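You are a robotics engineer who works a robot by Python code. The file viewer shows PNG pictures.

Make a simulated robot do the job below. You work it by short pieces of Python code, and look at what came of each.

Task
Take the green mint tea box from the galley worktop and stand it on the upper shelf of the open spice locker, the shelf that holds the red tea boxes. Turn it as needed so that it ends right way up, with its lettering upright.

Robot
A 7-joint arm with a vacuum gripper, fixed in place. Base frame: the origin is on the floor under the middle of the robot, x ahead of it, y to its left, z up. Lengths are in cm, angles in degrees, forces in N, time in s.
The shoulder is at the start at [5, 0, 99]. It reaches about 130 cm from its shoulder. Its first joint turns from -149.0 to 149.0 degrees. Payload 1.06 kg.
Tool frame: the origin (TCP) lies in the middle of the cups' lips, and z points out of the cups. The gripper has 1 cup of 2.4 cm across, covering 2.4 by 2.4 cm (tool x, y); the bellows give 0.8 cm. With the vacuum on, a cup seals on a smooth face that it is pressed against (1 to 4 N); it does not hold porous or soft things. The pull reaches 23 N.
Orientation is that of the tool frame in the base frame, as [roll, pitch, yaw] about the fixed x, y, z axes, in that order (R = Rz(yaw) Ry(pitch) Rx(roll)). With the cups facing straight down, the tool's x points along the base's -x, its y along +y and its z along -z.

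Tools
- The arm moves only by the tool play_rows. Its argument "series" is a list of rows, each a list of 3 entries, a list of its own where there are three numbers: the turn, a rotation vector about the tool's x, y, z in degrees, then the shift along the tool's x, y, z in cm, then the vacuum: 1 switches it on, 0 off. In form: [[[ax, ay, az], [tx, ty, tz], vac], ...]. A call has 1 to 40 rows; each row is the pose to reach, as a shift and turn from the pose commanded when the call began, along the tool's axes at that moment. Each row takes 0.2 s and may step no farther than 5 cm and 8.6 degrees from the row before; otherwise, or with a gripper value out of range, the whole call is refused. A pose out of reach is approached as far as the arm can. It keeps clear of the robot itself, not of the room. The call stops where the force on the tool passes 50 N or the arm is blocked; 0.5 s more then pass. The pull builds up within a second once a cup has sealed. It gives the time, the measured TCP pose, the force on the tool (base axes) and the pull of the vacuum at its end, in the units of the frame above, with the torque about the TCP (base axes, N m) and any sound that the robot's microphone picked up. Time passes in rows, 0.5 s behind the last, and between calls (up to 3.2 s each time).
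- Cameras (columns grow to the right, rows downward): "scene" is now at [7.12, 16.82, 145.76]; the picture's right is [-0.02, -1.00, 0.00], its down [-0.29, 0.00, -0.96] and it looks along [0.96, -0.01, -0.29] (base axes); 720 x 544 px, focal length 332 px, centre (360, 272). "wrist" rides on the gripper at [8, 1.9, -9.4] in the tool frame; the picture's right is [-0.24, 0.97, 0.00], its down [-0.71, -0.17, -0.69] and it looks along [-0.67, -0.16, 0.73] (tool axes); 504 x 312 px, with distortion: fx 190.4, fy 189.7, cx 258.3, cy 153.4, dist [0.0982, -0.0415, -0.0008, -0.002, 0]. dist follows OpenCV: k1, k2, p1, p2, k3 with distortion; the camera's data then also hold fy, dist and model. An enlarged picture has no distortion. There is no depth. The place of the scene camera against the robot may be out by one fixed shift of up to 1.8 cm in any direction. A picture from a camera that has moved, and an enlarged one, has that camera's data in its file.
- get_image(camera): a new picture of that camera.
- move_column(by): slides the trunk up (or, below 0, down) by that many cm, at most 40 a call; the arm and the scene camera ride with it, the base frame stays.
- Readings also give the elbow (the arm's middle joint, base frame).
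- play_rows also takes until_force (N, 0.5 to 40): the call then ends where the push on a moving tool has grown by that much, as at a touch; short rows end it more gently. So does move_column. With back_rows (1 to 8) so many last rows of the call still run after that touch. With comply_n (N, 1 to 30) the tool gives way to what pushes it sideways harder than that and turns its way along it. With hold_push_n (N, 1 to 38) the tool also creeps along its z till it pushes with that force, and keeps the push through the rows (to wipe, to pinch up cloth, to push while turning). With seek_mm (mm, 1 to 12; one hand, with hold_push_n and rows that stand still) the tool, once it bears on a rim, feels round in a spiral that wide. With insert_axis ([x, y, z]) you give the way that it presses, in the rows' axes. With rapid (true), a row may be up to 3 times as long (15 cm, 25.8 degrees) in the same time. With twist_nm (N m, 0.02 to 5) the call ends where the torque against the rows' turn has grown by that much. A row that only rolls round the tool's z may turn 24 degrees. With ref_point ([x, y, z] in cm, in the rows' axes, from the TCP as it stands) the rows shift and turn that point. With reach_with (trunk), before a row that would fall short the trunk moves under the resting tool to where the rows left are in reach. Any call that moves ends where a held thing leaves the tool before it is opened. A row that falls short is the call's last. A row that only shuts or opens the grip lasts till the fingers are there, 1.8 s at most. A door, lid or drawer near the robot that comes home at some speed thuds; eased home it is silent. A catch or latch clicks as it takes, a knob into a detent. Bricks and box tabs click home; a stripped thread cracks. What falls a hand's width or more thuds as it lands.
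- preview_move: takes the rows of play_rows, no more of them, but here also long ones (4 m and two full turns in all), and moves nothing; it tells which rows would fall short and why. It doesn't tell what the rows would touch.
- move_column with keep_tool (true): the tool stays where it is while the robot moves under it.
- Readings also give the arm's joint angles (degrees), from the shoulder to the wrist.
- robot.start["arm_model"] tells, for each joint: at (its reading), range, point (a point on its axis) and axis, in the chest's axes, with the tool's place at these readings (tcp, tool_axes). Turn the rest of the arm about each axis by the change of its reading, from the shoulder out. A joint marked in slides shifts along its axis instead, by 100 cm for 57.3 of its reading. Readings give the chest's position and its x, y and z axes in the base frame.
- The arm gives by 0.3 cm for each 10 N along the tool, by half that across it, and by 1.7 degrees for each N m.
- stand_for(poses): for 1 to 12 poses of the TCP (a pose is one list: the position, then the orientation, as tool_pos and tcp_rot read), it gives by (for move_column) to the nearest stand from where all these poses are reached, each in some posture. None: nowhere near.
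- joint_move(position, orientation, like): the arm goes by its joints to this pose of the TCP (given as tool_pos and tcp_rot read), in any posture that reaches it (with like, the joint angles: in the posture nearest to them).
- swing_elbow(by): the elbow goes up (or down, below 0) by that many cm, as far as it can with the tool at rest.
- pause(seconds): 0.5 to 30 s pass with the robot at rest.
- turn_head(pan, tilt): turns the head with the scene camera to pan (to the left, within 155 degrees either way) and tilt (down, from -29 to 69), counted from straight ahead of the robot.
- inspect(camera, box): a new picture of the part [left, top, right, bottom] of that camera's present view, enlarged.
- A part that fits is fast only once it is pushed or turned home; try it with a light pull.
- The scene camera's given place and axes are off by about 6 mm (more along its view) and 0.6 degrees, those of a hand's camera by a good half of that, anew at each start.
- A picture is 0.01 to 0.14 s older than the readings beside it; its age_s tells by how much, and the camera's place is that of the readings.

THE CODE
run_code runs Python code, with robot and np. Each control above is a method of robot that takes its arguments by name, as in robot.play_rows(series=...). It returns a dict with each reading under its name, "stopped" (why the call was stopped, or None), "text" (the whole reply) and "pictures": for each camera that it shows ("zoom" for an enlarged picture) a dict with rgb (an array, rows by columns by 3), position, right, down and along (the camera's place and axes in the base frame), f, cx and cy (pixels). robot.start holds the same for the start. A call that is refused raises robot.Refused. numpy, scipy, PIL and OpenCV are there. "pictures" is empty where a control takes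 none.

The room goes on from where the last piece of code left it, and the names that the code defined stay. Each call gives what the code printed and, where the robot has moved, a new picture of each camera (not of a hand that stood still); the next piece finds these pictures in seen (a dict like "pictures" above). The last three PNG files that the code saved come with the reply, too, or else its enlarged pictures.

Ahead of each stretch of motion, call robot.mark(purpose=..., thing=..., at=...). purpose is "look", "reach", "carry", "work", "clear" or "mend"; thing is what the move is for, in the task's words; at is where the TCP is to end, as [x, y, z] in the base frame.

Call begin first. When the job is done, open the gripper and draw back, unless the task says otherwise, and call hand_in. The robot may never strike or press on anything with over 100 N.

Request:
begin()

```text
The code runs in /workdir/runs/start0.
clock: 0.0
tool_pos: [84.08, -40.11, 112.97]
tcp_rot: [179.9, 0.0, 180.0]
contact_force: [0.5, 0.7, -0.4]
torque: [0.01, 0.03, 0.04]
pull: 0.0
joint angles: [26.9, 110.6, 15.4, 11.4, 0.0, -110.6, -26.9]
elbow: [75.88, -35.64, 128.82]
trunk travel left (down, up): [-48.5, 22.5]
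chest position: [-0.03, -0.05, 99.09]
chest axes: [[1.0, 0.0, 0.0], [0.0, 1.0, 0.0], [0.0, 0.0, 1.0]]
head pan, tilt: [-0.9, 16.7]
at 0 s; pictures: scene, wrist
```

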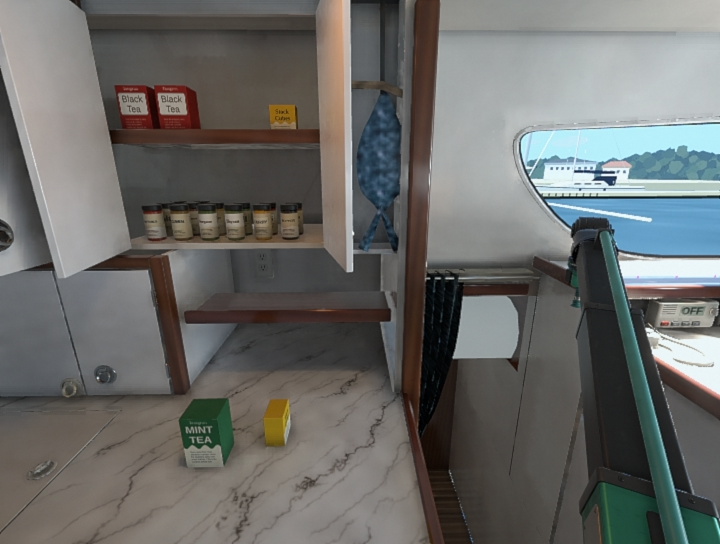

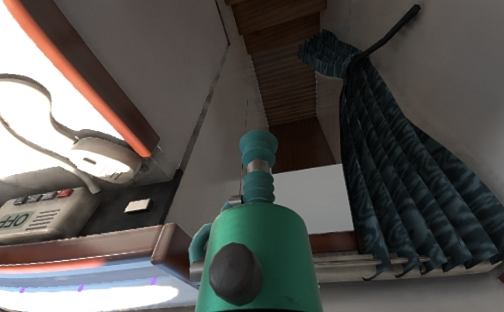

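```python
import json
s=robot.start
for k,v in s.items():
    if k!='pictures': print(k, v)
for k,v in s['pictures'].items():
    print(k,{a:b for a,b in v.items() if a!='rgb'})
from PIL import Image
z1=robot.inspect(camera='scene',box=[160,380,310,490])
z2=robot.inspect(camera='scene',box=[80,0,380,270])
print(z1['text'])
print({a:b for a,b in z1['pictures']['zoom'].items() if a!='rgb'})
```

```text
stopped None
text clock: 0.0
tool_pos: [84.08, -40.11, 112.97]
tcp_rot: [179.9, 0.0, 180.0]
contact_force: [0.5, 0.7, -0.4]
torque: [0.01, 0.03, 0.04]
pull: 0.0
joint angles: [26.9, 110.6, 15.4, 11.4, 0.0, -110.6, -26.9]
elbow: [75.88, -35.64, 128.82]
trunk travel left (down, up): [-48.5, 22.5]
chest position: [-0.03, -0.05, 99.09]
chest axes: [[1.0, 0.0, 0.0], [0.0, 1.0, 0.0], [0.0, 0.0, 1.0]]
head pan, tilt: [-0.9, 16.7]
clock 0.0
tool_pos [84.08, -40.11, 112.97]
tcp_rot [179.9, 0.0, 180.0]
contact_force [0.5, 0.7, -0.4]
torque [0.01, 0.03, 0.04]
pull 0.0
joint angles [26.9, 110.6, 15.4, 11.4, 0.0, -110.6, -26.9]
elbow [75.88, -35.64, 128.82]
trunk travel left (down, up) [-48.5, 22.5]
chest position [-0.03, -0.05, 99.09]
chest axes [[1.0, 0.0, 0.0], [0.0, 1.0, 0.0], [0.0, 0.0, 1.0]]
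head pan, tilt [-0.9, 16.7]
arm_model {'at': [26.86, 110.59, 15.36, 11.43, 0.0, -110.59, -26.85], 'range': [[-147.0, 147.0], [38.0, 138.0], [0.0, 18.0], [0.0, 18.0], [-164.0, 164.0], [-115.0, 115.0], [-172.0, 172.0]], 'point': [[5.0, 0.0, -12.99], [5.0, 0.0, 0.01], [57.45, -26.56, 22.1], [75.79, -35.84, 29.82], [75.79, -35.84, 29.82], [84.14, -40.07, 33.34], [84.14, -40.07, 26.84]], 'axis': [[0.0, 0.0, -1.0], [-0.4517, -0.8922, 0.0], [0.8352, -0.4229, 0.3517], [0.8352, -0.4229, 0.3517], [0.8352, -0.4229, 0.3517], [-0.4517, -0.8921, 0.0], [0.0, 0.0, -1.0]], 'slides': [False, False, True, True, False, False, False], 'tcp': [84.14, -40.07, 14.04], 'tool_axes': [[-1.0, 0.0, 0.0], [0.0, 1.0, 0.0], [0.0, 0.0, -1.0]]}
scene {'position': array([  7.12,  16.82, 145.76]), 'right': array([-0.0154, -0.9999,  0.    ]), 'down': array([-0.2871,  0.0044, -0.9579]), 'along': array([ 0.9578, -0.0147, -0.2871]), 'f': 332.2, 'cx': 360.0, 'cy': 272.0, 'age_s': 0.023}
wrist {'position': array([ 76.28, -38.2 , 122.42]), 'right': array([ 2.35e-01,  9.72e-01, -5.00e-04]), 'down': array([ 0.7078, -0.1708,  0.6855]), 'along': array([ 0.6662, -0.1614, -0.7281]), 'f': 190.4, 'cx': 258.3, 'cy': 153.4, 'fy': 189.7, 'dist': array([ 0.0982, -0.0415, -0.0008, -0.002 ,  0.    ]), 'model': 'radial', 'age_s': 0.044}
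4.80 times; it has an f, cx and cy of its own
{'position': array([  7.12,  16.82, 145.76]), 'right': array([-0.0154, -0.9999,  0.    ]), 'down': array([-0.2871,  0.0044, -0.9579]), 'along': array([ 0.9578, -0.0147, -0.2871]), 'f': 1594.6, 'cx': 960.0, 'cy': -510.4, 'age_s': 0.023}
at 0 s; pictures: 002_zoom.png, 003_zoom.png
```

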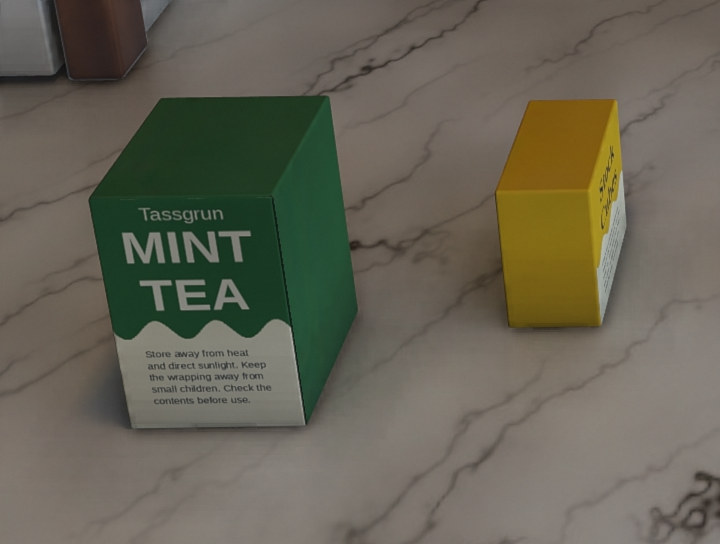

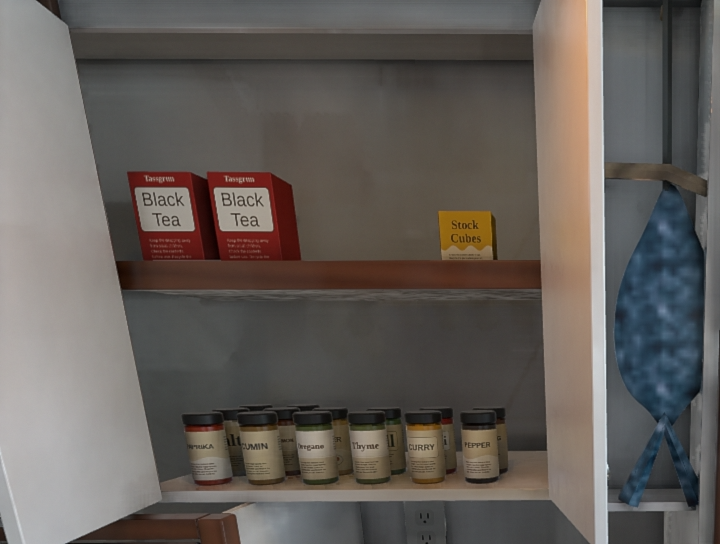

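```python
import pickle
P={}
def zoom(name,box,cam='scene'):
    r=robot.inspect(camera=cam,box=box)
    P[name]=r['pictures']['zoom']
    return P[name]
P['A']=robot.get_image(camera='scene')['pictures']['scene']
zoom('A_box',[150,385,270,475])
zoom('A_red',[95,70,215,160])
zoom('A_stock',[240,80,360,170])
zoom('A_jarsL',[120,185,240,275])
zoom('A_jarsR',[245,190,365,280])
zoom('A_doorL',[20,210,140,300])
zoom('A_yel',[230,380,350,470])
zoom('A_top',[70,0,370,120])
for n in ['A_box','A_red','A_stock']:
    Image.fromarray(P[n]['rgb']).save(n+'.png')
print(robot.stand_for(poses=[[59,46,97,0,-90,180],[85,40,165,0,-90,180]]))
```

```text
{'stopped': None, 'text': 'by: 20.0', 'by': 20.0, 'pictures': {}}
at 0 s; pictures: scene, wrist, A_box.png, A_red.png, A_stock.png
```

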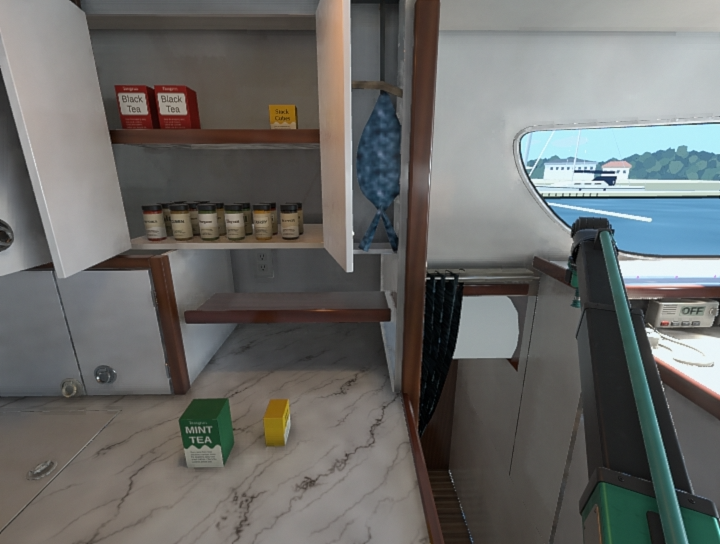

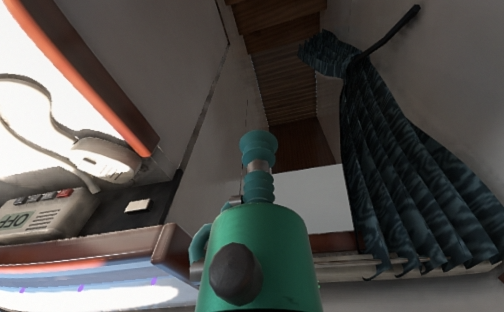

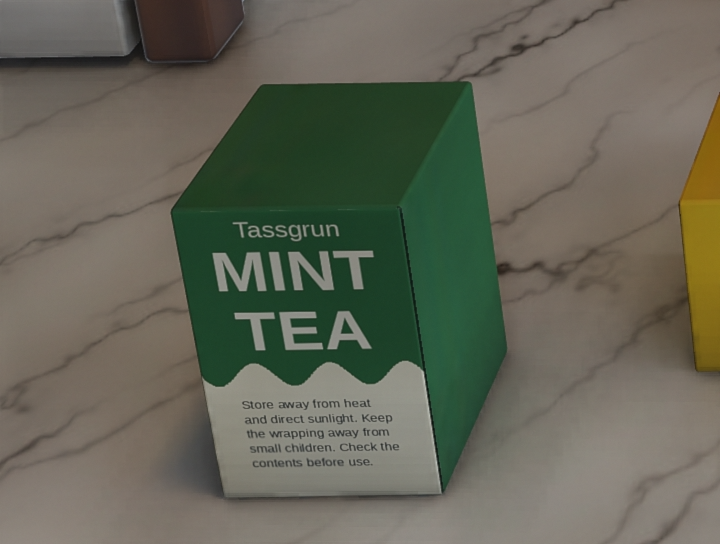

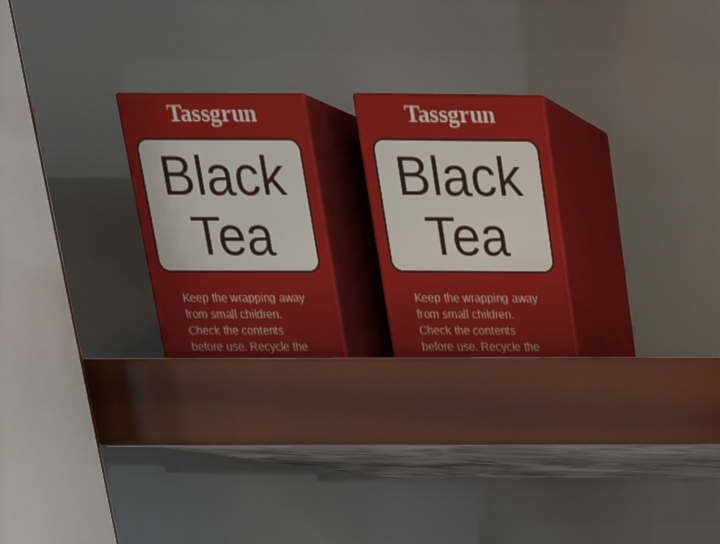

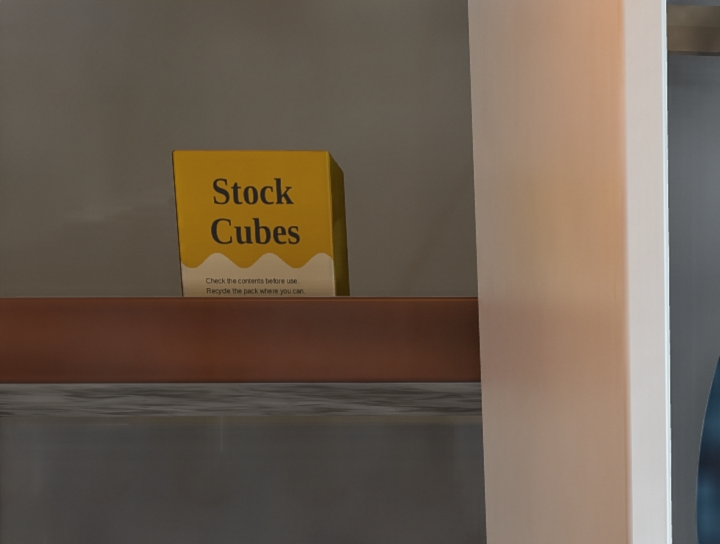

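```python
robot.mark(purpose='reach',thing='green mint tea box',at=[84.1,-40.1,133.0])
r=robot.move_column(by=20)
print(r['text'])
P['B']=robot.get_image(camera='scene')['pictures']['scene']
print({a:b for a,b in P['B'].items() if a!='rgb'})
```

```text
clock: 2.9
tool_pos: [84.2, -40.01, 132.97]
tcp_rot: [179.9, 0.0, 180.0]
contact_force: [0.6, 0.6, 0.1]
torque: [0.01, 0.01, 0.0]
pull: 0.0
joint angles: [26.8, 110.7, 15.4, 11.5, 0.0, -110.7, -26.8]
elbow: [75.61, -35.81, 148.58]
trunk travel left (down, up): [-68.5, 2.5]
chest position: [-0.06, 0.06, 118.59]
chest axes: [[1.0, 0.0, 0.0001], [0.0, 1.0, 0.0], [-0.0001, 0.0, 1.0]]
head pan, tilt: [-0.9, 16.7]
{'position': array([  7.11,  16.82, 165.52]), 'right': array([-0.0154, -0.9999,  0.    ]), 'down': array([-0.287 ,  0.0044, -0.9579]), 'along': array([ 0.9578, -0.0147, -0.2871]), 'f': 332.2, 'cx': 360.0, 'cy': 272.0, 'age_s': 0.048}
at 3 s; pictures: scene, wrist
```

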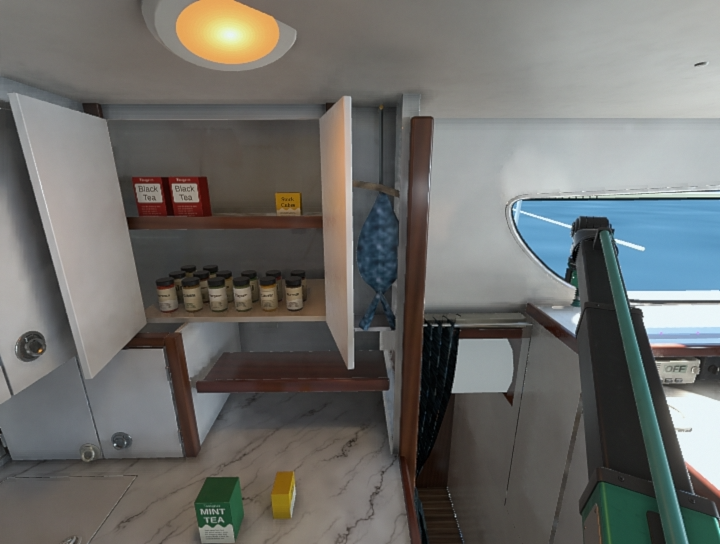

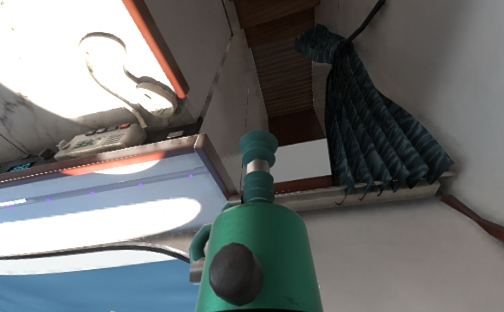

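```python
zoom('B_box',[160,454,280,544])
zoom('B_red',[110,155,230,245])
zoom('B_stock',[240,160,360,250])
zoom('B_jarsL',[130,250,250,340])
zoom('B_jarsR',[250,285,370,375])
zoom('B_doorL',[50,300,170,390])
zoom('B_yel',[230,454,350,544])
zoom('B_top',[70,80,370,240])
for n in ['B_box','B_red','B_stock']:
    Image.fromarray(P[n]['rgb']).save(n+'.png')
```

```text
at 3 s; pictures: B_box.png, B_red.png, B_stock.png
```

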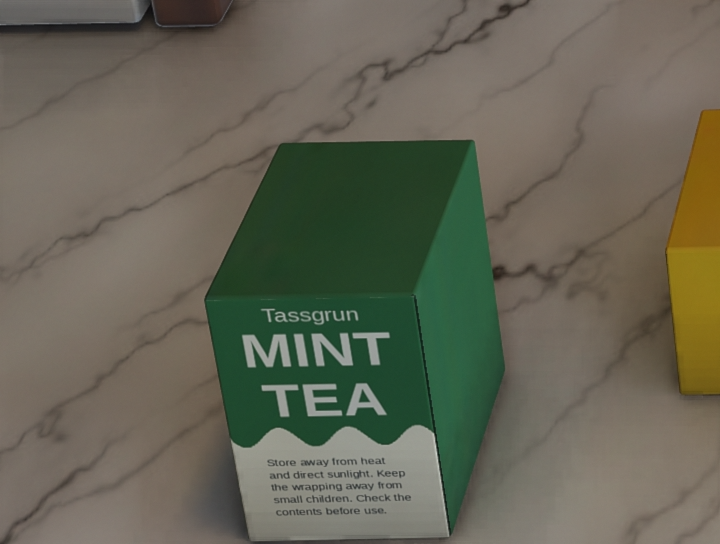

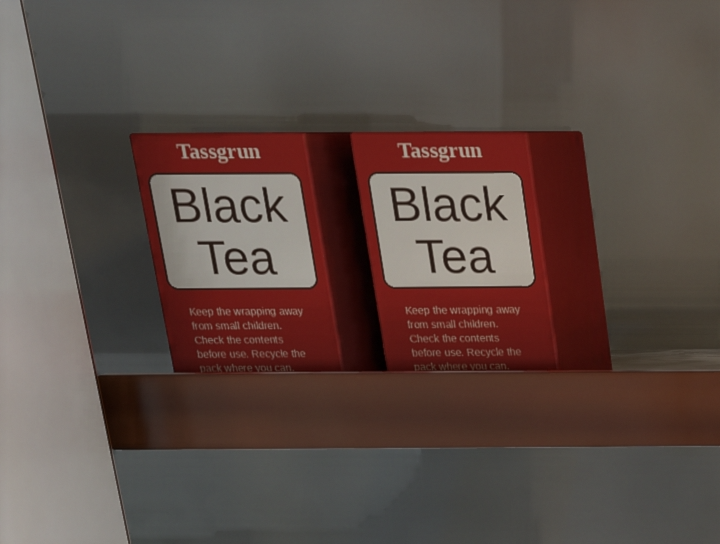

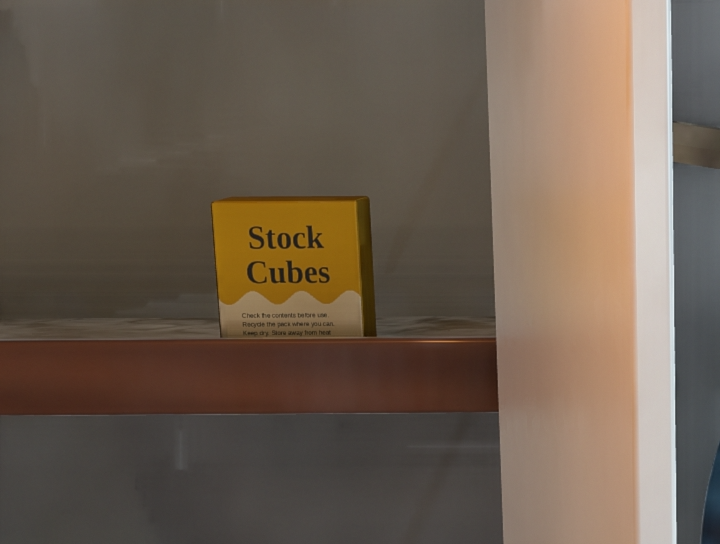

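```python
import cv2
np.set_printoptions(precision=2,suppress=True)
def ray(p,u,v):
    if isinstance(p,str): p=P[p]
    if 'dist' in p and p['dist'] is not None:
        K=np.array([[p['f'],0,p['cx']],[0,p.get('fy',p['f']),p['cy']],[0,0,1]])
        x,y=cv2.undistortPoints(np.array([[[u,v]]],float),K,np.array(p['dist']))[0,0]
    else:
        x=(u-p['cx'])/p['f'];y=(v-p['cy'])/p.get('fy',p['f'])
    d=np.array(p['along'])+x*np.array(p['right'])+y*np.array(p['down'])
    return np.array(p['position'],float),d/np.linalg.norm(d)
def tri(*obs):
    A=np.zeros((3,3));b=np.zeros(3);R=[]
    for o in obs:
        c,d=ray(*o);M=np.eye(3)-np.outer(d,d);A+=M;b+=M@c;R.append((c,M))
    X=np.linalg.solve(A,b)
    return X,round(max(np.linalg.norm(M@(X-c)) for c,M in R),2)
def hit(p,u,v,ax,val):
    c,d=ray(p,u,v);return c+d*(val-c[ax])/d[ax]
def proj(p,X):
    if isinstance(p,str): p=P[p]
    q=np.array(X,float)-p['position'];q=np.array([q@p['right'],q@p['down'],q@p['along']])
    K=np.array([[p['f'],0,p['cx']],[0,p.get('fy',p['f']),p['cy']],[0,0,1]])
    return cv2.projectPoints(q[None],np.zeros(3),np.zeros(3),K,np.array(p.get('dist',np.zeros(5))))[0][0,0]
for n,a,b in [('FTL',(171,210),(205,299)),('FTR',(401,207),(415,294)),('BTL',(260,84),(280,143)),('BTR',(471,81),(473,140)),('FBL',(225,497),(250,541)),('FBR',(442,493),(449,537)),('BBR',(507,350),(505,371))]:
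    print(n,tri(('A_box',*a),('B_box',*b)))
for n,a,b in [('r1TL',(117,93),(130,133)),('r1TR',(304,94),(305,133)),('r2TL',(354,93),(350,132)),('r2TR',(543,96),(527,132)),('r2BackTR',(608,133),(582,131)),('railTL',(83,359),(98,375)),('railBL',(101,444),(113,449))]:
    print(n,tri(('A_red',*a),('B_red',*b)))
for n,a,b in [('sTL',(173,151),(212,202)),('sTR',(329,151),(357,200)),('sBackTR',(344,172),(369,196)),('railTR',(478,297),(497,339)),('railBR',(481,382),(499,412))]:
    print(n,tri(('A_stock',*a),('B_stock',*b)))
for n in ['A_top','B_top']:
    Image.fromarray(P[n]['rgb']).save(n+'.png')
Image.fromarray(np.vstack([np.hstack([P['A_jarsR']['rgb'],P['B_jarsR']['rgb']]),np.hstack([P['A_doorL']['rgb'],P['B_doorL']['rgb']])])).save('doors.png')
print(P['A_top']['rgb'].shape,P['B_top']['rgb'].shape)
```

```text
FTL (array([ 57.11,  48.64, 103.26]), np.float64(0.01))
FTR (array([ 57.26,  41.87, 103.15]), np.float64(0.01))
BTL (array([ 62.98,  48.71, 103.19]), np.float64(0.0))
BTR (array([ 62.97,  41.85, 103.23]), np.float64(0.02))
FBL (array([56.94, 48.55, 92.55]), np.float64(0.02))
FBR (array([56.9 , 41.75, 92.65]), np.float64(0.02))
BBR (array([62.59, 41.66, 92.71]), np.float64(0.0))
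r1TL (array([ 91.32,  70.6 , 164.5 ]), np.float64(0.02))
r1TR (array([ 91.37,  63.68, 164.5 ]), np.float64(0.0))
r2TL (array([ 91.35,  61.84, 164.54]), np.float64(0.03))
r2TR (array([ 91.69,  54.94, 164.53]), np.float64(0.0))
r2BackTR (array([ 97.55,  55.19, 164.51]), np.float64(0.01))
railTL (array([ 89.36,  72.49, 155.08]), np.float64(0.01))
railBL (array([ 89.29,  72.42, 152.07]), np.float64(0.03))
sTL (array([ 91.32,  36.39, 160.59]), np.float64(0.02))
sTR (array([ 91.56,  30.49, 160.65]), np.float64(0.02))
sBackTR (array([ 95.55,  30.6 , 160.59]), np.float64(0.0))
railTR (array([ 89.34,  24.73, 155.23]), np.float64(0.04))
railBR (array([ 89.45,  24.74, 152.21]), np.float64(0.03))
(544, 720, 3) (544, 720, 3)
at 3 s; pictures: A_top.png, B_top.png, doors.png
```

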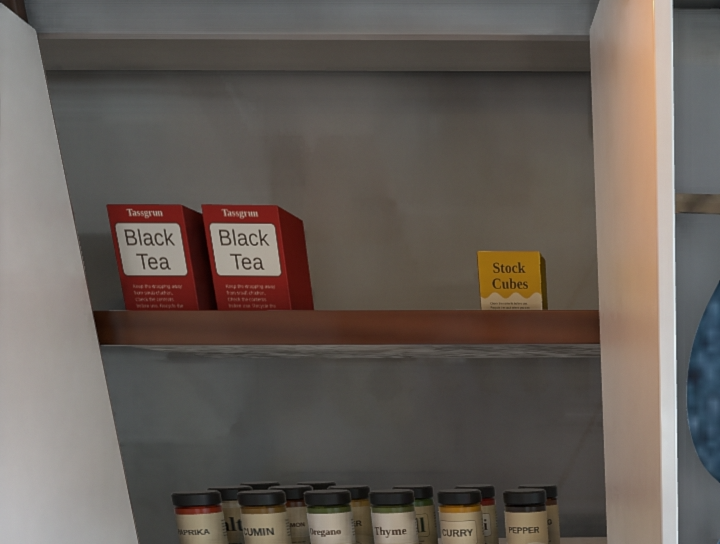

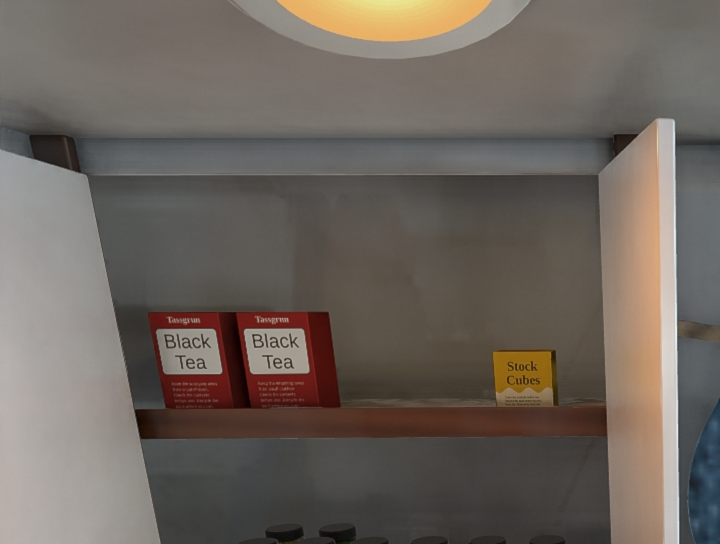

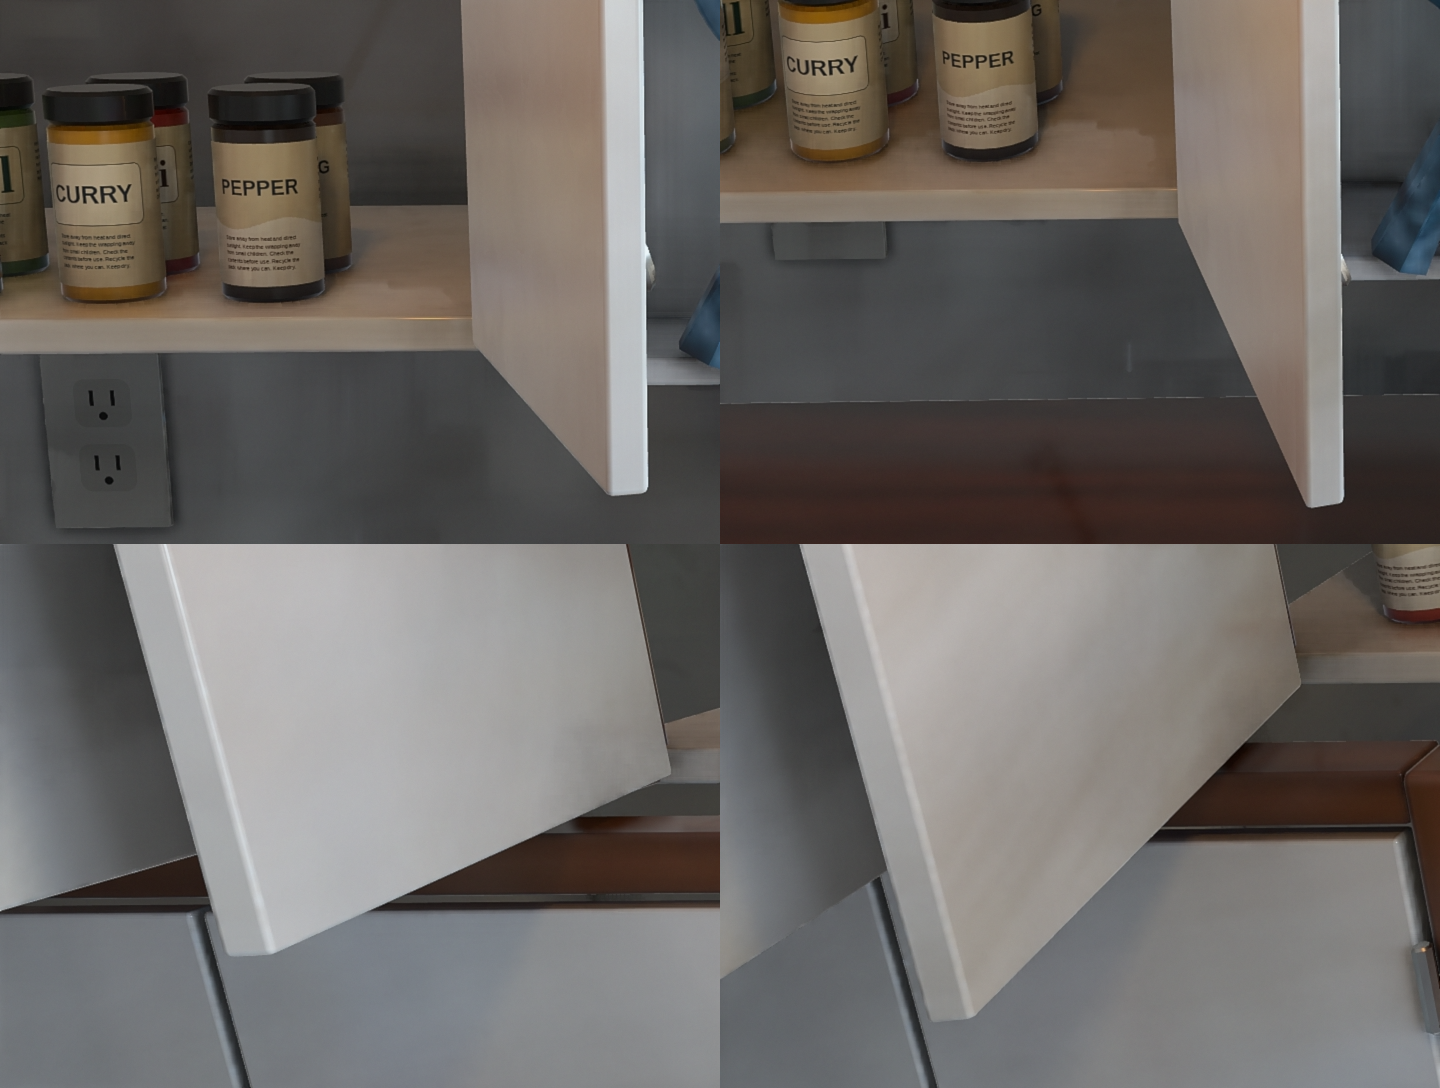

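```python
print('doorR tip',tri(('A_jarsR',610,495),('B_jarsR',1310-720,508)),tri(('A_jarsR',647,491),('B_jarsR',1343-720,502)))
print('doorR hinge',tri(('A_jarsR',475,346),('B_jarsR',1180-720,220)))
print('doorL tip',tri(('A_doorL',273,953-544),('B_doorL',975-720,1017-544)))
print('doorL hinge',tri(('A_doorL',670,774-544),('B_doorL',1301-720,685-544)))
print('lintel L',tri(('A_top',38,39),('B_top',88,175)))
print('lintel R',tri(('A_top',590,41),('B_top',599,175)))
print('top inner back', [hit('A_top',300,71,0,x) for x in (90,95,100,105,110)])
print('lower shelf back', hit('A_jarsR',420,206,2,128.5),'front',tri(('A_jarsR',470,318),('B_jarsR',1176-720,189)))
print('upper shelf back under', [hit('A_stock',300,417,2,z) for z in (152.2,152.5,153)])
print('upper shelf back top', [hit('B_stock',430,317,2,z) for z in (153.5,154,154.5)])
print('bulkhead post bottom',tri(('A',412,398),('B',408,458)))
print('post top',hit('B',423,117,0,78))
print('counter edge',hit('A',432,540,2,94),hit('A',408,400,2,94))
print('yellow',tri(('A',263.5,419),('B',271.5,495)),tri(('A',288.5,401),('B',293.5,472)))
print('mid shelf',tri(('A',185,311),('B',196,382)))
print('lamp',[hit('B',232,70,2,z) for z in (180,183,186)],[hit('B',228,33,2,z) for z in (178,180,183,186)])
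print('ceiling',hit('B_top',300,138,0,89.3))
zoom('B_arm',[480,180,720,360])
zoom('W0',[150,100,370,312],'wrist')
```

```text
doorR tip (array([ 63.66,  18.27, 128.79]), np.float64(0.05)) (array([ 63.94,  17.19, 128.83]), np.float64(0.04))
doorR hinge (array([ 86.72,  24.33, 128.23]), np.float64(0.02))
doorL tip (array([ 61.66,  66.01, 128.61]), np.float64(0.0))
doorL hinge (array([ 86.03,  70.45, 128.38]), np.float64(0.0))
lintel L (array([ 89.61,  72.69, 176.94]), np.float64(0.0))
lintel R (array([ 89.49,  24.79, 177.02]), np.float64(0.05))
top inner back [array([ 90.  ,  50.59, 174.81]), array([ 95.  ,  52.63, 176.57]), array([100.  ,  54.66, 178.32]), array([105.  ,  56.7 , 180.07]), array([110.  ,  58.74, 181.83])]
lower shelf back [123.36  30.76 128.5 ] front (array([ 87.99,  24.6 , 129.13]), np.float64(0.04))
upper shelf back under [array([109.56,  35.48, 152.2 ]), array([114.33,  36.35, 152.5 ]), array([122.29,  37.8 , 153.  ])]
upper shelf back top [array([112.34,  30.34, 153.5 ]), array([107.96,  29.78, 154.  ]), array([103.59,  29.22, 154.5 ])]
bulkhead post bottom (array([80.77,  2.18, 89.19]), np.float64(0.11))
post top [ 78.     3.38 175.93]
counter edge [42.42  5.69 94.  ] [73.77  4.4  94.  ]
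yellow (array([62.23, 35.1 , 98.86]), np.float64(0.04)) (array([68.8 , 31.52, 97.91]), np.float64(0.02))
mid shelf (array([ 81.61,  57.86, 113.82]), np.float64(0.07))
lamp [array([ 62.91,  34.86, 180.  ]), array([ 74.47,  38.59, 183.  ]), array([ 86.03,  42.33, 186.  ])] [array([ 43.44,  28.6 , 178.  ]), array([ 49.26,  30.49, 180.  ]), array([ 57.99,  33.32, 183.  ]), array([ 66.73,  36.15, 186.  ])]
ceiling [ 89.3   52.33 180.09]
at 3 s; pictures: 026_zoom.png, 027_zoom.png
```

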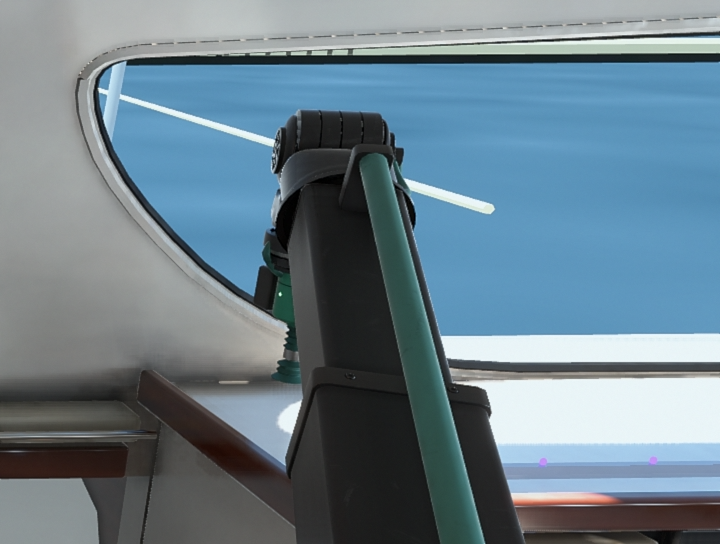

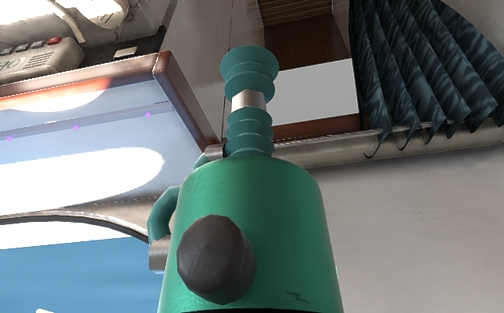

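```python
robot.mark(purpose='look',thing='galley worktop in front of the green mint tea box',at=[84.2,-40.0,133.0])
r=robot.turn_head(pan=24,tilt=32)
print(r['text'])
P['C']=robot.get_image(camera='scene')['pictures']['scene']
print({a:b for a,b in P['C'].items() if a!='rgb'})
```

```text
clock: 4.2
tool_pos: [84.2, -40.02, 133.01]
tcp_rot: [179.9, 0.0, 180.0]
contact_force: [0.0, 0.0, -0.7]
torque: [0.03, 0.01, 0.01]
pull: 0.1
joint angles: [26.8, 110.7, 15.4, 11.5, 0.0, -110.7, -26.8]
elbow: [75.65, -35.84, 149.22]
trunk travel left (down, up): [-68.5, 2.5]
chest position: [-0.05, 0.06, 118.6]
chest axes: [[1.0, 0.0, 0.0], [0.0, 1.0, 0.0], [0.0, 0.0, 1.0]]
head pan, tilt: [24.0, 31.9]
{'position': array([  5.53,  21.47, 162.5 ]), 'right': array([ 0.41, -0.91,  0.  ]), 'down': array([-0.48, -0.22, -0.85]), 'along': array([ 0.78,  0.35, -0.53]), 'f': 332.2, 'cx': 360.0, 'cy': 272.0, 'age_s': 0.043}
at 4 s; pictures: scene, wrist
```

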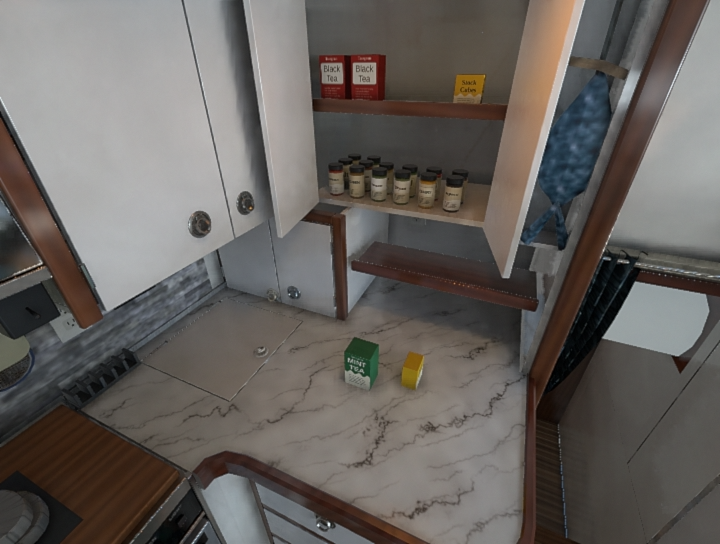

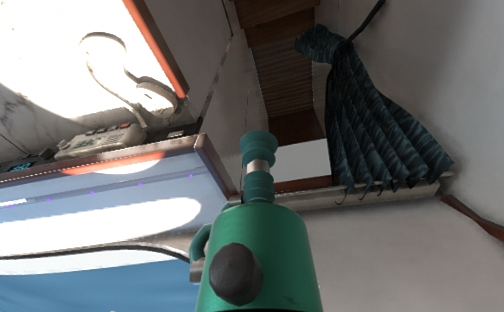

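```python
zoom('C_rim',[170,410,350,544])
zoom('C_box',[315,320,435,410])
for uv in [(228,452),(300,480),(400,528),(228,472),(300,503)]:
    print(uv,[hit('C',*uv,2,z) for z in (92.6,95,97)])
print([hit('C',530,450,2,z) for z in (92.6,95)])
for X in [(57.11,48.64,103.26),(57.26,41.87,103.15),(56.9,41.75,92.65),(62.97,41.85,103.23)]:
    print(proj('C_box',X))
print('left locker',hit('C',105,310,2,128.5),hit('C',268,220,2,128.5))
```

```text
(228, 452) [array([30.41, 63.3 , 92.6 ]), array([29.55, 61.86, 95.  ]), array([28.84, 60.66, 97.  ])]
(300, 480) [array([31.85, 46.23, 92.6 ]), array([30.95, 45.38, 95.  ]), array([30.2 , 44.67, 97.  ])]
(400, 528) [array([32.23, 25.57, 92.6 ]), array([31.32, 25.43, 95.  ]), array([30.55, 25.31, 97.  ])]
(228, 472) [array([27.23, 60.37, 92.6 ]), array([26.48, 59.04, 95.  ]), array([25.86, 57.92, 97.  ])]
(300, 503) [array([28.38, 44.  , 92.6 ]), array([27.6 , 43.22, 95.  ]), array([26.94, 42.58, 97.  ])]
[array([57.02,  4.59, 92.6 ]), array([55.25,  5.17, 95.  ])]
[175.04 195.85]
[330.94 246.6 ]
[326.26 430.12]
[383.98 150.63]
left locker [ 27.68  76.97 128.5 ] [ 68.91  75.72 128.5 ]
at 4 s; pictures: 031_zoom.png, 032_zoom.png
```

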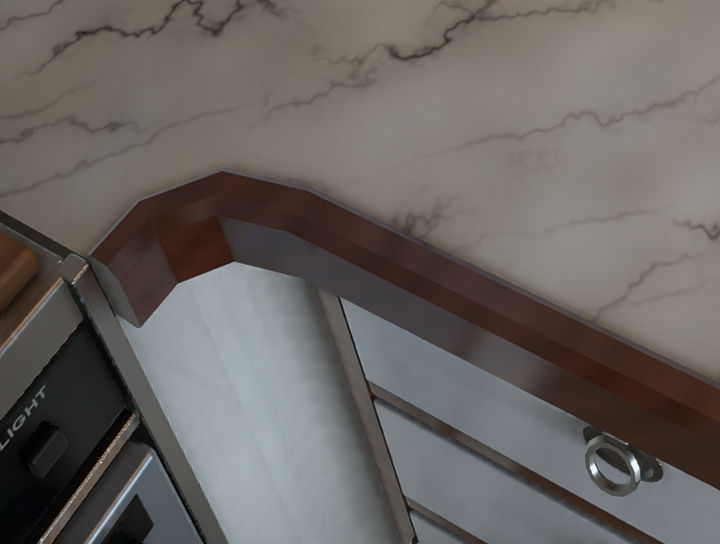

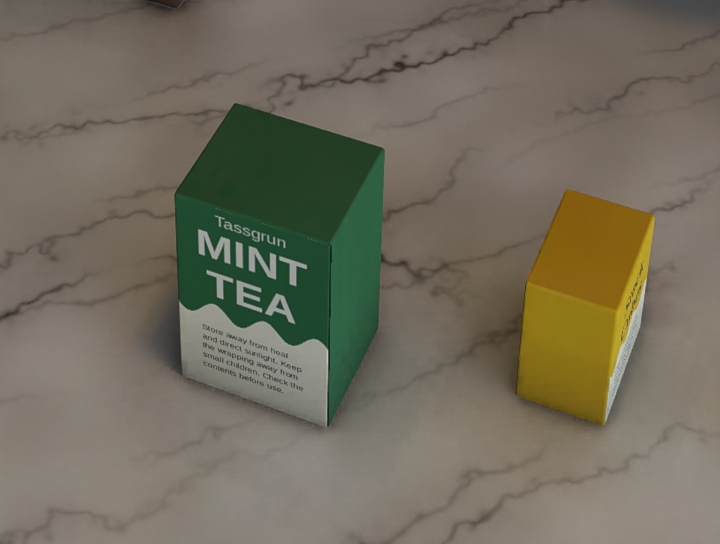

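```python
from scipy.spatial.transform import Rotation as Ro, Slerp
from scipy.optimize import least_squares
AM=robot.start['arm_model']
def fk(q,chest,pts=None):
    T=np.eye(4);out=[]
    for i in range(7):
        a=np.array(AM['axis'][i]);a=a/np.linalg.norm(a);p=np.array(AM['point'][i]);d=q[i]-AM['at'][i]
        M=np.eye(4)
        if AM['slides'][i]: M[:3,3]=a*d*100/57.3
        else:
            R=Ro.from_rotvec(a*np.radians(d)).as_matrix();M[:3,:3]=R;M[:3,3]=p-R@p
        T=T@M;out.append(T[:3,:3]@p+T[:3,3]+chest)
    return T[:3,:3]@AM['tcp']+T[:3,3]+chest, T[:3,:3]@np.array(AM['tool_axes']).T, out
def ik(p,R,chest,q0):
    def ex(x): return np.array([x[0],x[1],x[2]/2,x[2]/2,x[3],x[4],x[5]])
    def f(x):
        pp,RR,_=fk(ex(x),chest);return np.r_[pp-p,20*Ro.from_matrix(R.T@RR).as_rotvec()]
    s=least_squares(f,[q0[0],q0[1],q0[2]+q0[3],q0[4],q0[5],q0[6]]);return ex(s.x)
def Rh(roll):  # tool along +x, camera at 'roll' degrees above the right side
    z=np.array([1.,0,0]);x=np.array([0,-np.cos(np.radians(roll)),np.sin(np.radians(roll))]);return np.c_[x,np.cross(z,x),z]
def rpy(R): return Ro.from_matrix(R).as_euler('xyz',degrees=True)
def Rof(r): return Ro.from_euler('xyz',r['tcp_rot'],degrees=True).as_matrix()
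def rows(p0,R0,poses,vac):
    return [[Ro.from_matrix(R0.T@R).as_rotvec(degrees=True).round(3).tolist(),(R0.T@(np.array(p)-p0)).round(3).tolist(),(vac[i] if hasattr(vac,'__len__') else vac)] for i,(p,R) in enumerate(poses)]
def steps(p0,R0,poses):
    L=[(p0,R0)]+list(poses)
    return max(np.linalg.norm(a[0]-b[0]) for a,b in zip(L,L[1:])),max(np.degrees(Ro.from_matrix(a[1].T@b[1]).magnitude()) for a,b in zip(L,L[1:]))
OB={'post':([72,-2,0],[130,7,190]),'doorR':([63,15,128],[88,25,178]),'doorL':([61,65.5,128],[88,73,178]),'top':([28,2,0],[130,130,92.6]),
    'rimF':([27,2,0],[32,70,96.5]),'rimR':([27,1,0],[80,6,96.5]),'lockL':([25,75,128],[90,120,190]),'mid':([80,5,110],[130,60,114]),
    'low':([87.5,22,127],[130,74,140]),'rail':([89.3,22,152],[91,74,155.2]),'box':([57,41.8,92],[63,48.7,103.3]),'yel':([60,30,92],[69,36,100]),'ceil':([0,-80,176],[130,100,200])}
def clear(pts,skip=()):
    best=(1e9,'')
    for n,(lo,hi) in OB.items():
        if n in skip: continue
        for nm,p,rad in pts:
            d=np.linalg.norm(np.maximum(0,np.maximum(np.array(lo)-p,p-np.array(hi))))-rad
            if d<best[0]: best=(round(float(d),1),n+'/'+nm)
    return best
def body(p,R,chest):
    w=p-19.3*R[:,2];s=chest+[5,0,0]
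    return [('cup',p,1.3),('body',p-8*R[:,2],3.5),('body',p-13*R[:,2],4),('cam',p+R@[8,1.9,-9.4],3.5),('wrist',w,5)]+[('arm',w+(s-w)*t,5.5) for t in (.1,.2,.3,.4,.5,.6)]
sm=lambda t:(lambda u:u*u*(3-2*u))(np.clip(t,0,1))
chest=np.array(r['chest position']);q0=np.array(r['joint angles']);p0=np.array(r['tool_pos']);R0=Rof(r)
RG=Rh(40)
pre=np.array([50.,45.2,105.])
q1=ik(pre,RG,chest,[-60,75,2,2,-100,-60,0]);print(q1)
print(ik(np.array([57,45.2,100.]),RG,chest,q1),ik(np.array([93,45.5,162.]),RG,chest,q1))
N=34;path=[]
for i in range(1,N+1):
    t=i/N;q=q0+(q1-q0)*sm(t)
    q[2:4]=(q0+(q1-q0)*sm(t/0.55))[2:4]
    q[0]=(q0+(q1-q0)*sm((t-.03)/.97))[0]
    q[4:]=(q0+(q1-q0)*sm((t-.12)/.85))[4:]
    p,R,_=fk(q,chest);path.append((p,R))
    print(i,p,q.round(0),clear(body(p,R,chest)))
print(steps(p0,R0,path))
print(robot.preview_move(series=rows(p0,R0,path,0))['text'])
```

```text
[-60.28  75.32   1.64   1.64 -98.23 -61.35 -23.21]
[ -54.03   71.54    3.09    3.09 -102.94  -56.14  -17.59] [-33.45 117.76  12.93  12.93 -54.82 -42.42 -83.67]
1 [ 83.97 -39.85 132.62] [  27.  111.   15.   11.    0. -111.  -27.] (19.1, 'ceil/wrist')
2 [ 83.37 -39.15 131.87] [  27.  110.   15.   11.    0. -111.  -27.] (19.8, 'ceil/wrist')
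3 [ 82.62 -37.64 130.7 ] [  26.  110.   14.   11.    0. -111.  -27.] (21.0, 'ceil/wrist')
4 [ 81.71 -35.39 129.17] [  25.  109.   14.   10.    0. -111.  -27.] (20.8, 'post/arm')
5 [ 80.63 -32.63 127.34] [  23.  109.   13.   10.   -0. -111.  -27.] (19.5, 'post/arm')
6 [ 79.37 -29.58 125.28] [  21.  108.   12.    9.   -1. -110.  -27.] (17.1, 'post/arm')
7 [ 77.92 -26.36 123.06] [  19.  107.   11.    8.   -3. -109.  -27.] (14.7, 'post/arm')
8 [ 76.28 -23.04 120.77] [  17.  106.   10.    8.   -5. -108.  -27.] (12.2, 'post/arm')
9 [ 74.47 -19.74 118.49] [  14.  105.    9.    7.   -8. -107.  -27.] (8.7, 'post/arm')
10 [ 72.53 -16.51 116.27] [  11.  103.    8.    6.  -11. -105.  -26.] (5.6, 'post/arm')
11 [ 70.51 -13.44 114.2 ] [   8.  102.    7.    5.  -14. -104.  -26.] (2.0, 'post/wrist')
12 [ 68.5  -10.56 112.33] [   4.  101.    6.    5.  -18. -102.  -26.] (-1.3, 'post/wrist')
13 [ 66.59  -7.88 110.71] [  1.  99.   5.   4. -22. -99. -26.] (-0.0, 'post/wrist')
14 [ 64.87  -5.38 109.36] [ -3.  98.   4.   3. -27. -97. -26.] (2.4, 'post/wrist')
15 [ 63.44  -2.99 108.31] [ -7.  96.   3.   3. -31. -95. -26.] (3.7, 'doorR/wrist')
16 [ 62.38  -0.63 107.53] [-11.  95.   2.   2. -36. -92. -25.] (2.4, 'doorR/wrist')
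17 [ 61.76   1.82 107.02] [-15.  93.   2.   2. -41. -90. -25.] (3.4, 'doorR/wrist')
18 [ 61.61   4.49 106.71] [-19.  91.   2.   2. -46. -87. -25.] (5.7, 'doorR/wrist')
19 [ 61.91   7.51 106.56] [-23.  90.   2.   2. -52. -85. -25.] (7.7, 'doorR/wrist')
20 [ 62.18  10.8  106.49] [-27.  88.   2.   2. -57. -82. -25.] (9.2, 'post/cup')
21 [ 62.21  14.25 106.48] [-30.  87.   2.   2. -62. -80. -25.] (10.9, 'post/cup')
22 [ 61.97  17.82 106.5 ] [-34.  85.   2.   2. -66. -77. -24.] (9.0, 'yel/body')
23 [ 61.46  21.44 106.53] [-38.  84.   2.   2. -71. -75. -24.] (7.4, 'yel/body')
24 [ 60.68  25.03 106.54] [-41.  83.   2.   2. -76. -73. -24.] (6.9, 'yel/cup')
25 [ 59.65  28.52 106.51] [-44.  81.   2.   2. -80. -71. -24.] (5.4, 'yel/cup')
26 [ 58.41  31.82 106.44] [-47.  80.   2.   2. -84. -69. -24.] (5.3, 'yel/cup')
27 [ 57.03  34.87 106.32] [-50.  79.   2.   2. -87. -67. -24.] (5.7, 'yel/cup')
28 [ 55.58  37.59 106.16] [-53.  78.   2.   2. -90. -65. -23.] (4.0, 'box/cup')
29 [ 54.14  39.95 105.96] [-55.  77.   2.   2. -93. -64. -23.] (3.0, 'box/cup')
30 [ 52.8   41.9  105.75] [-57.  77.   2.   2. -95. -63. -23.] (3.6, 'box/cup')
31 [ 51.65  43.41 105.52] [-58.  76.   2.   2. -97. -62. -23.] (4.2, 'rimF/wrist')
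32 [ 50.76  44.46 105.3 ] [-59.  76.   2.   2. -98. -62. -23.] (3.8, 'rimF/wrist')
33 [ 50.2   45.03 105.1 ] [-60.  75.   2.   2. -98. -61. -23.] (3.6, 'rimF/wrist')
34 [ 50.   45.2 105. ] [-60.  75.   2.   2. -98. -61. -23.] (3.5, 'rimF/wrist')
(np.float64(4.411507102915939), np.float64(7.810416067974525))
every row is in reach
at 4 s; pictures: scene, wrist
```

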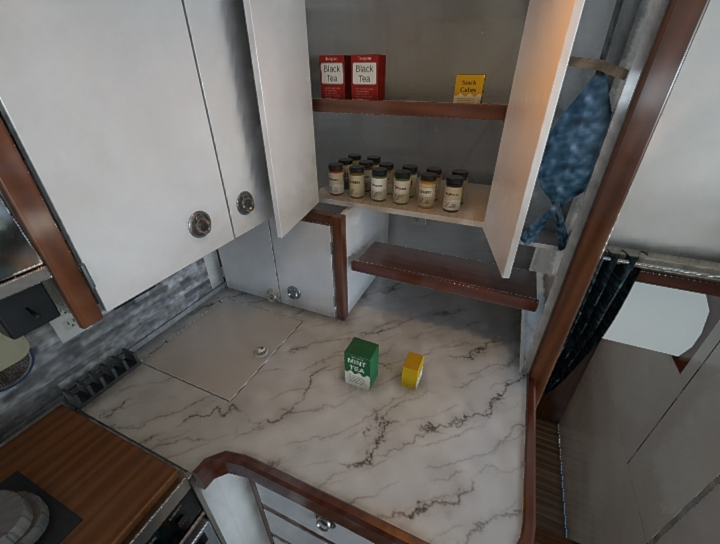

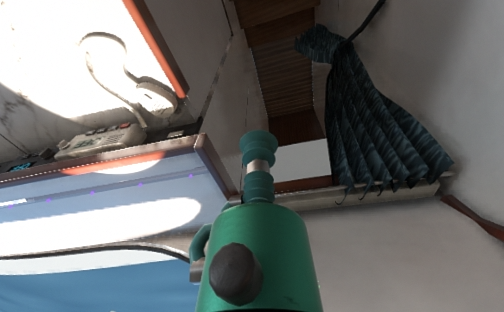

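```python
pre=np.array([50.,45.2,106.])
q1=ik(pre,RG,chest,q1)
N=40;path=[]
for i in range(1,N+1):
    t=i/N;q=q0+(q1-q0)*sm(t**1.25)
    q[2:4]=(q0+(q1-q0)*sm(t/0.45))[2:4]
    q[0]=(q0+(q1-q0)*sm((t-.13)/.85))[0]
    q[4:]=(q0+(q1-q0)*sm((t-.15)/.8))[4:]
    p,R,_=fk(q,chest);path.append((p,R))
    print(i,p,q.round(0),clear(body(p,R,chest)))
print(steps(p0,R0,path))
print(robot.preview_move(series=rows(p0,R0,path,0))['text'])
```

```text
1 [ 83.93 -39.82 132.73] [  27.  111.   15.   11.    0. -111.  -27.] (19.0, 'ceil/wrist')
2 [ 83.06 -39.39 132.29] [  27.  111.   15.   11.    0. -111.  -27.] (19.4, 'ceil/wrist')
3 [ 81.7  -38.7  131.56] [  27.  111.   14.   11.    0. -111.  -27.] (20.1, 'ceil/wrist')
4 [ 79.92 -37.8  130.57] [  27.  110.   14.   10.    0. -111.  -27.] (21.1, 'ceil/wrist')
5 [ 77.8  -36.73 129.34] [  27.  110.   13.   10.    0. -111.  -27.] (22.4, 'ceil/wrist')
6 [ 75.47 -35.33 127.92] [  27.  110.   12.    9.    0. -111.  -27.] (22.8, 'post/arm')
7 [ 73.18 -33.44 126.33] [  26.  109.   11.    8.   -0. -111.  -27.] (22.1, 'post/arm')
8 [ 70.93 -31.26 124.63] [  25.  109.   10.    7.   -1. -110.  -27.] (21.2, 'post/arm')
9 [ 68.74 -28.88 122.86] [  24.  108.    8.    7.   -2. -109.  -27.] (19.7, 'post/arm')
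10 [ 66.63 -26.4  121.07] [  22.  108.    7.    6.   -4. -109.  -27.] (17.9, 'post/arm')
11 [ 64.63 -23.91 119.31] [  20.  107.    6.    5.   -6. -107.  -27.] (16.1, 'post/wrist')
12 [ 62.78 -21.48 117.64] [  18.  106.    5.    4.   -9. -106.  -27.] (13.7, 'post/wrist')
13 [ 61.13 -19.16 116.1 ] [  15.  106.    4.    3.  -12. -105.  -27.] (11.7, 'post/wrist')
14 [ 59.77 -16.97 114.74] [  12.  105.    3.    3.  -15. -103.  -26.] (10.3, 'post/wrist')
15 [ 58.79 -14.91 113.58] [   9.  104.    3.    2.  -19. -101.  -26.] (9.5, 'post/wrist')
16 [ 58.26 -12.93 112.65] [  6. 102.   2.   2. -23. -99. -26.] (9.2, 'post/wrist')
17 [ 58.3  -10.98 111.96] [  3. 101.   2.   2. -27. -97. -26.] (9.3, 'post/wrist')
18 [ 58.98  -8.93 111.5 ] [ -1. 100.   2.   2. -31. -95. -26.] (9.4, 'post/wrist')
19 [ 59.99  -6.67 111.18] [ -5.  99.   2.   2. -35. -93. -26.] (7.0, 'doorR/wrist')
20 [ 60.94  -4.19 110.94] [ -8.  98.   2.   2. -40. -91. -26.] (4.4, 'doorR/wrist')
21 [ 61.79  -1.48 110.77] [-12.  96.   2.   2. -44. -88. -26.] (3.0, 'doorR/wrist')
22 [ 62.5    1.47 110.66] [-16.  95.   2.   2. -49. -86. -26.] (3.4, 'doorR/wrist')
23 [ 63.05   4.63 110.59] [-20.  93.   2.   2. -53. -84. -25.] (4.9, 'doorR/wrist')
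24 [ 63.39   7.99 110.54] [-24.  92.   2.   2. -58. -81. -25.] (6.8, 'doorR/wrist')
25 [ 63.49  11.5  110.51] [-27.  91.   2.   2. -62. -79. -25.] (8.3, 'post/cup')
26 [ 63.33  15.12 110.45] [-31.  89.   2.   2. -67. -77. -25.] (10.6, 'post/cup')
27 [ 62.89  18.78 110.37] [-35.  88.   2.   2. -71. -75. -25.] (11.2, 'yel/body')
28 [ 62.19  22.42 110.23] [-38.  86.   2.   2. -75. -73. -25.] (9.9, 'yel/body')
29 [ 61.23  25.97 110.04] [-41.  85.   2.   2. -79. -71. -25.] (9.5, 'yel/body')
30 [ 60.06  29.36 109.79] [-45.  84.   2.   2. -82. -69. -25.] (8.5, 'yel/cup')
31 [ 58.72  32.53 109.47] [-48.  83.   2.   2. -86. -67. -25.] (7.7, 'box/body')
32 [ 57.27  35.43 109.1 ] [-50.  81.   2.   2. -89. -66. -25.] (7.2, 'box/body')
33 [ 55.78  38.   108.68] [-53.  80.   2.   2. -91. -64. -25.] (5.4, 'box/cup')
34 [ 54.33  40.21 108.22] [-55.  79.   2.   2. -93. -63. -24.] (4.5, 'box/cup')
35 [ 52.99  42.04 107.75] [-57.  79.   2.   2. -95. -62. -24.] (4.7, 'box/cup')
36 [ 51.82  43.45 107.28] [-58.  78.   2.   2. -97. -62. -24.] (5.2, 'box/cup')
37 [ 50.91  44.45 106.83] [-59.  77.   2.   2. -97. -61. -24.] (5.3, 'rimF/wrist')
38 [ 50.29  45.02 106.41] [-60.  77.   2.   2. -98. -61. -24.] (4.8, 'rimF/wrist')
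39 [ 50.02  45.21 106.11] [-60.  76.   2.   2. -98. -61. -24.] (4.6, 'rimF/wrist')
40 [ 50.   45.2 106. ] [-60.  76.   2.   2. -98. -61. -24.] (4.5, 'rimF/wrist')
(np.float64(3.7141951012789995), np.float64(7.158144540790307))
every row is in reach
at 4 s; pictures: scene, wrist
```

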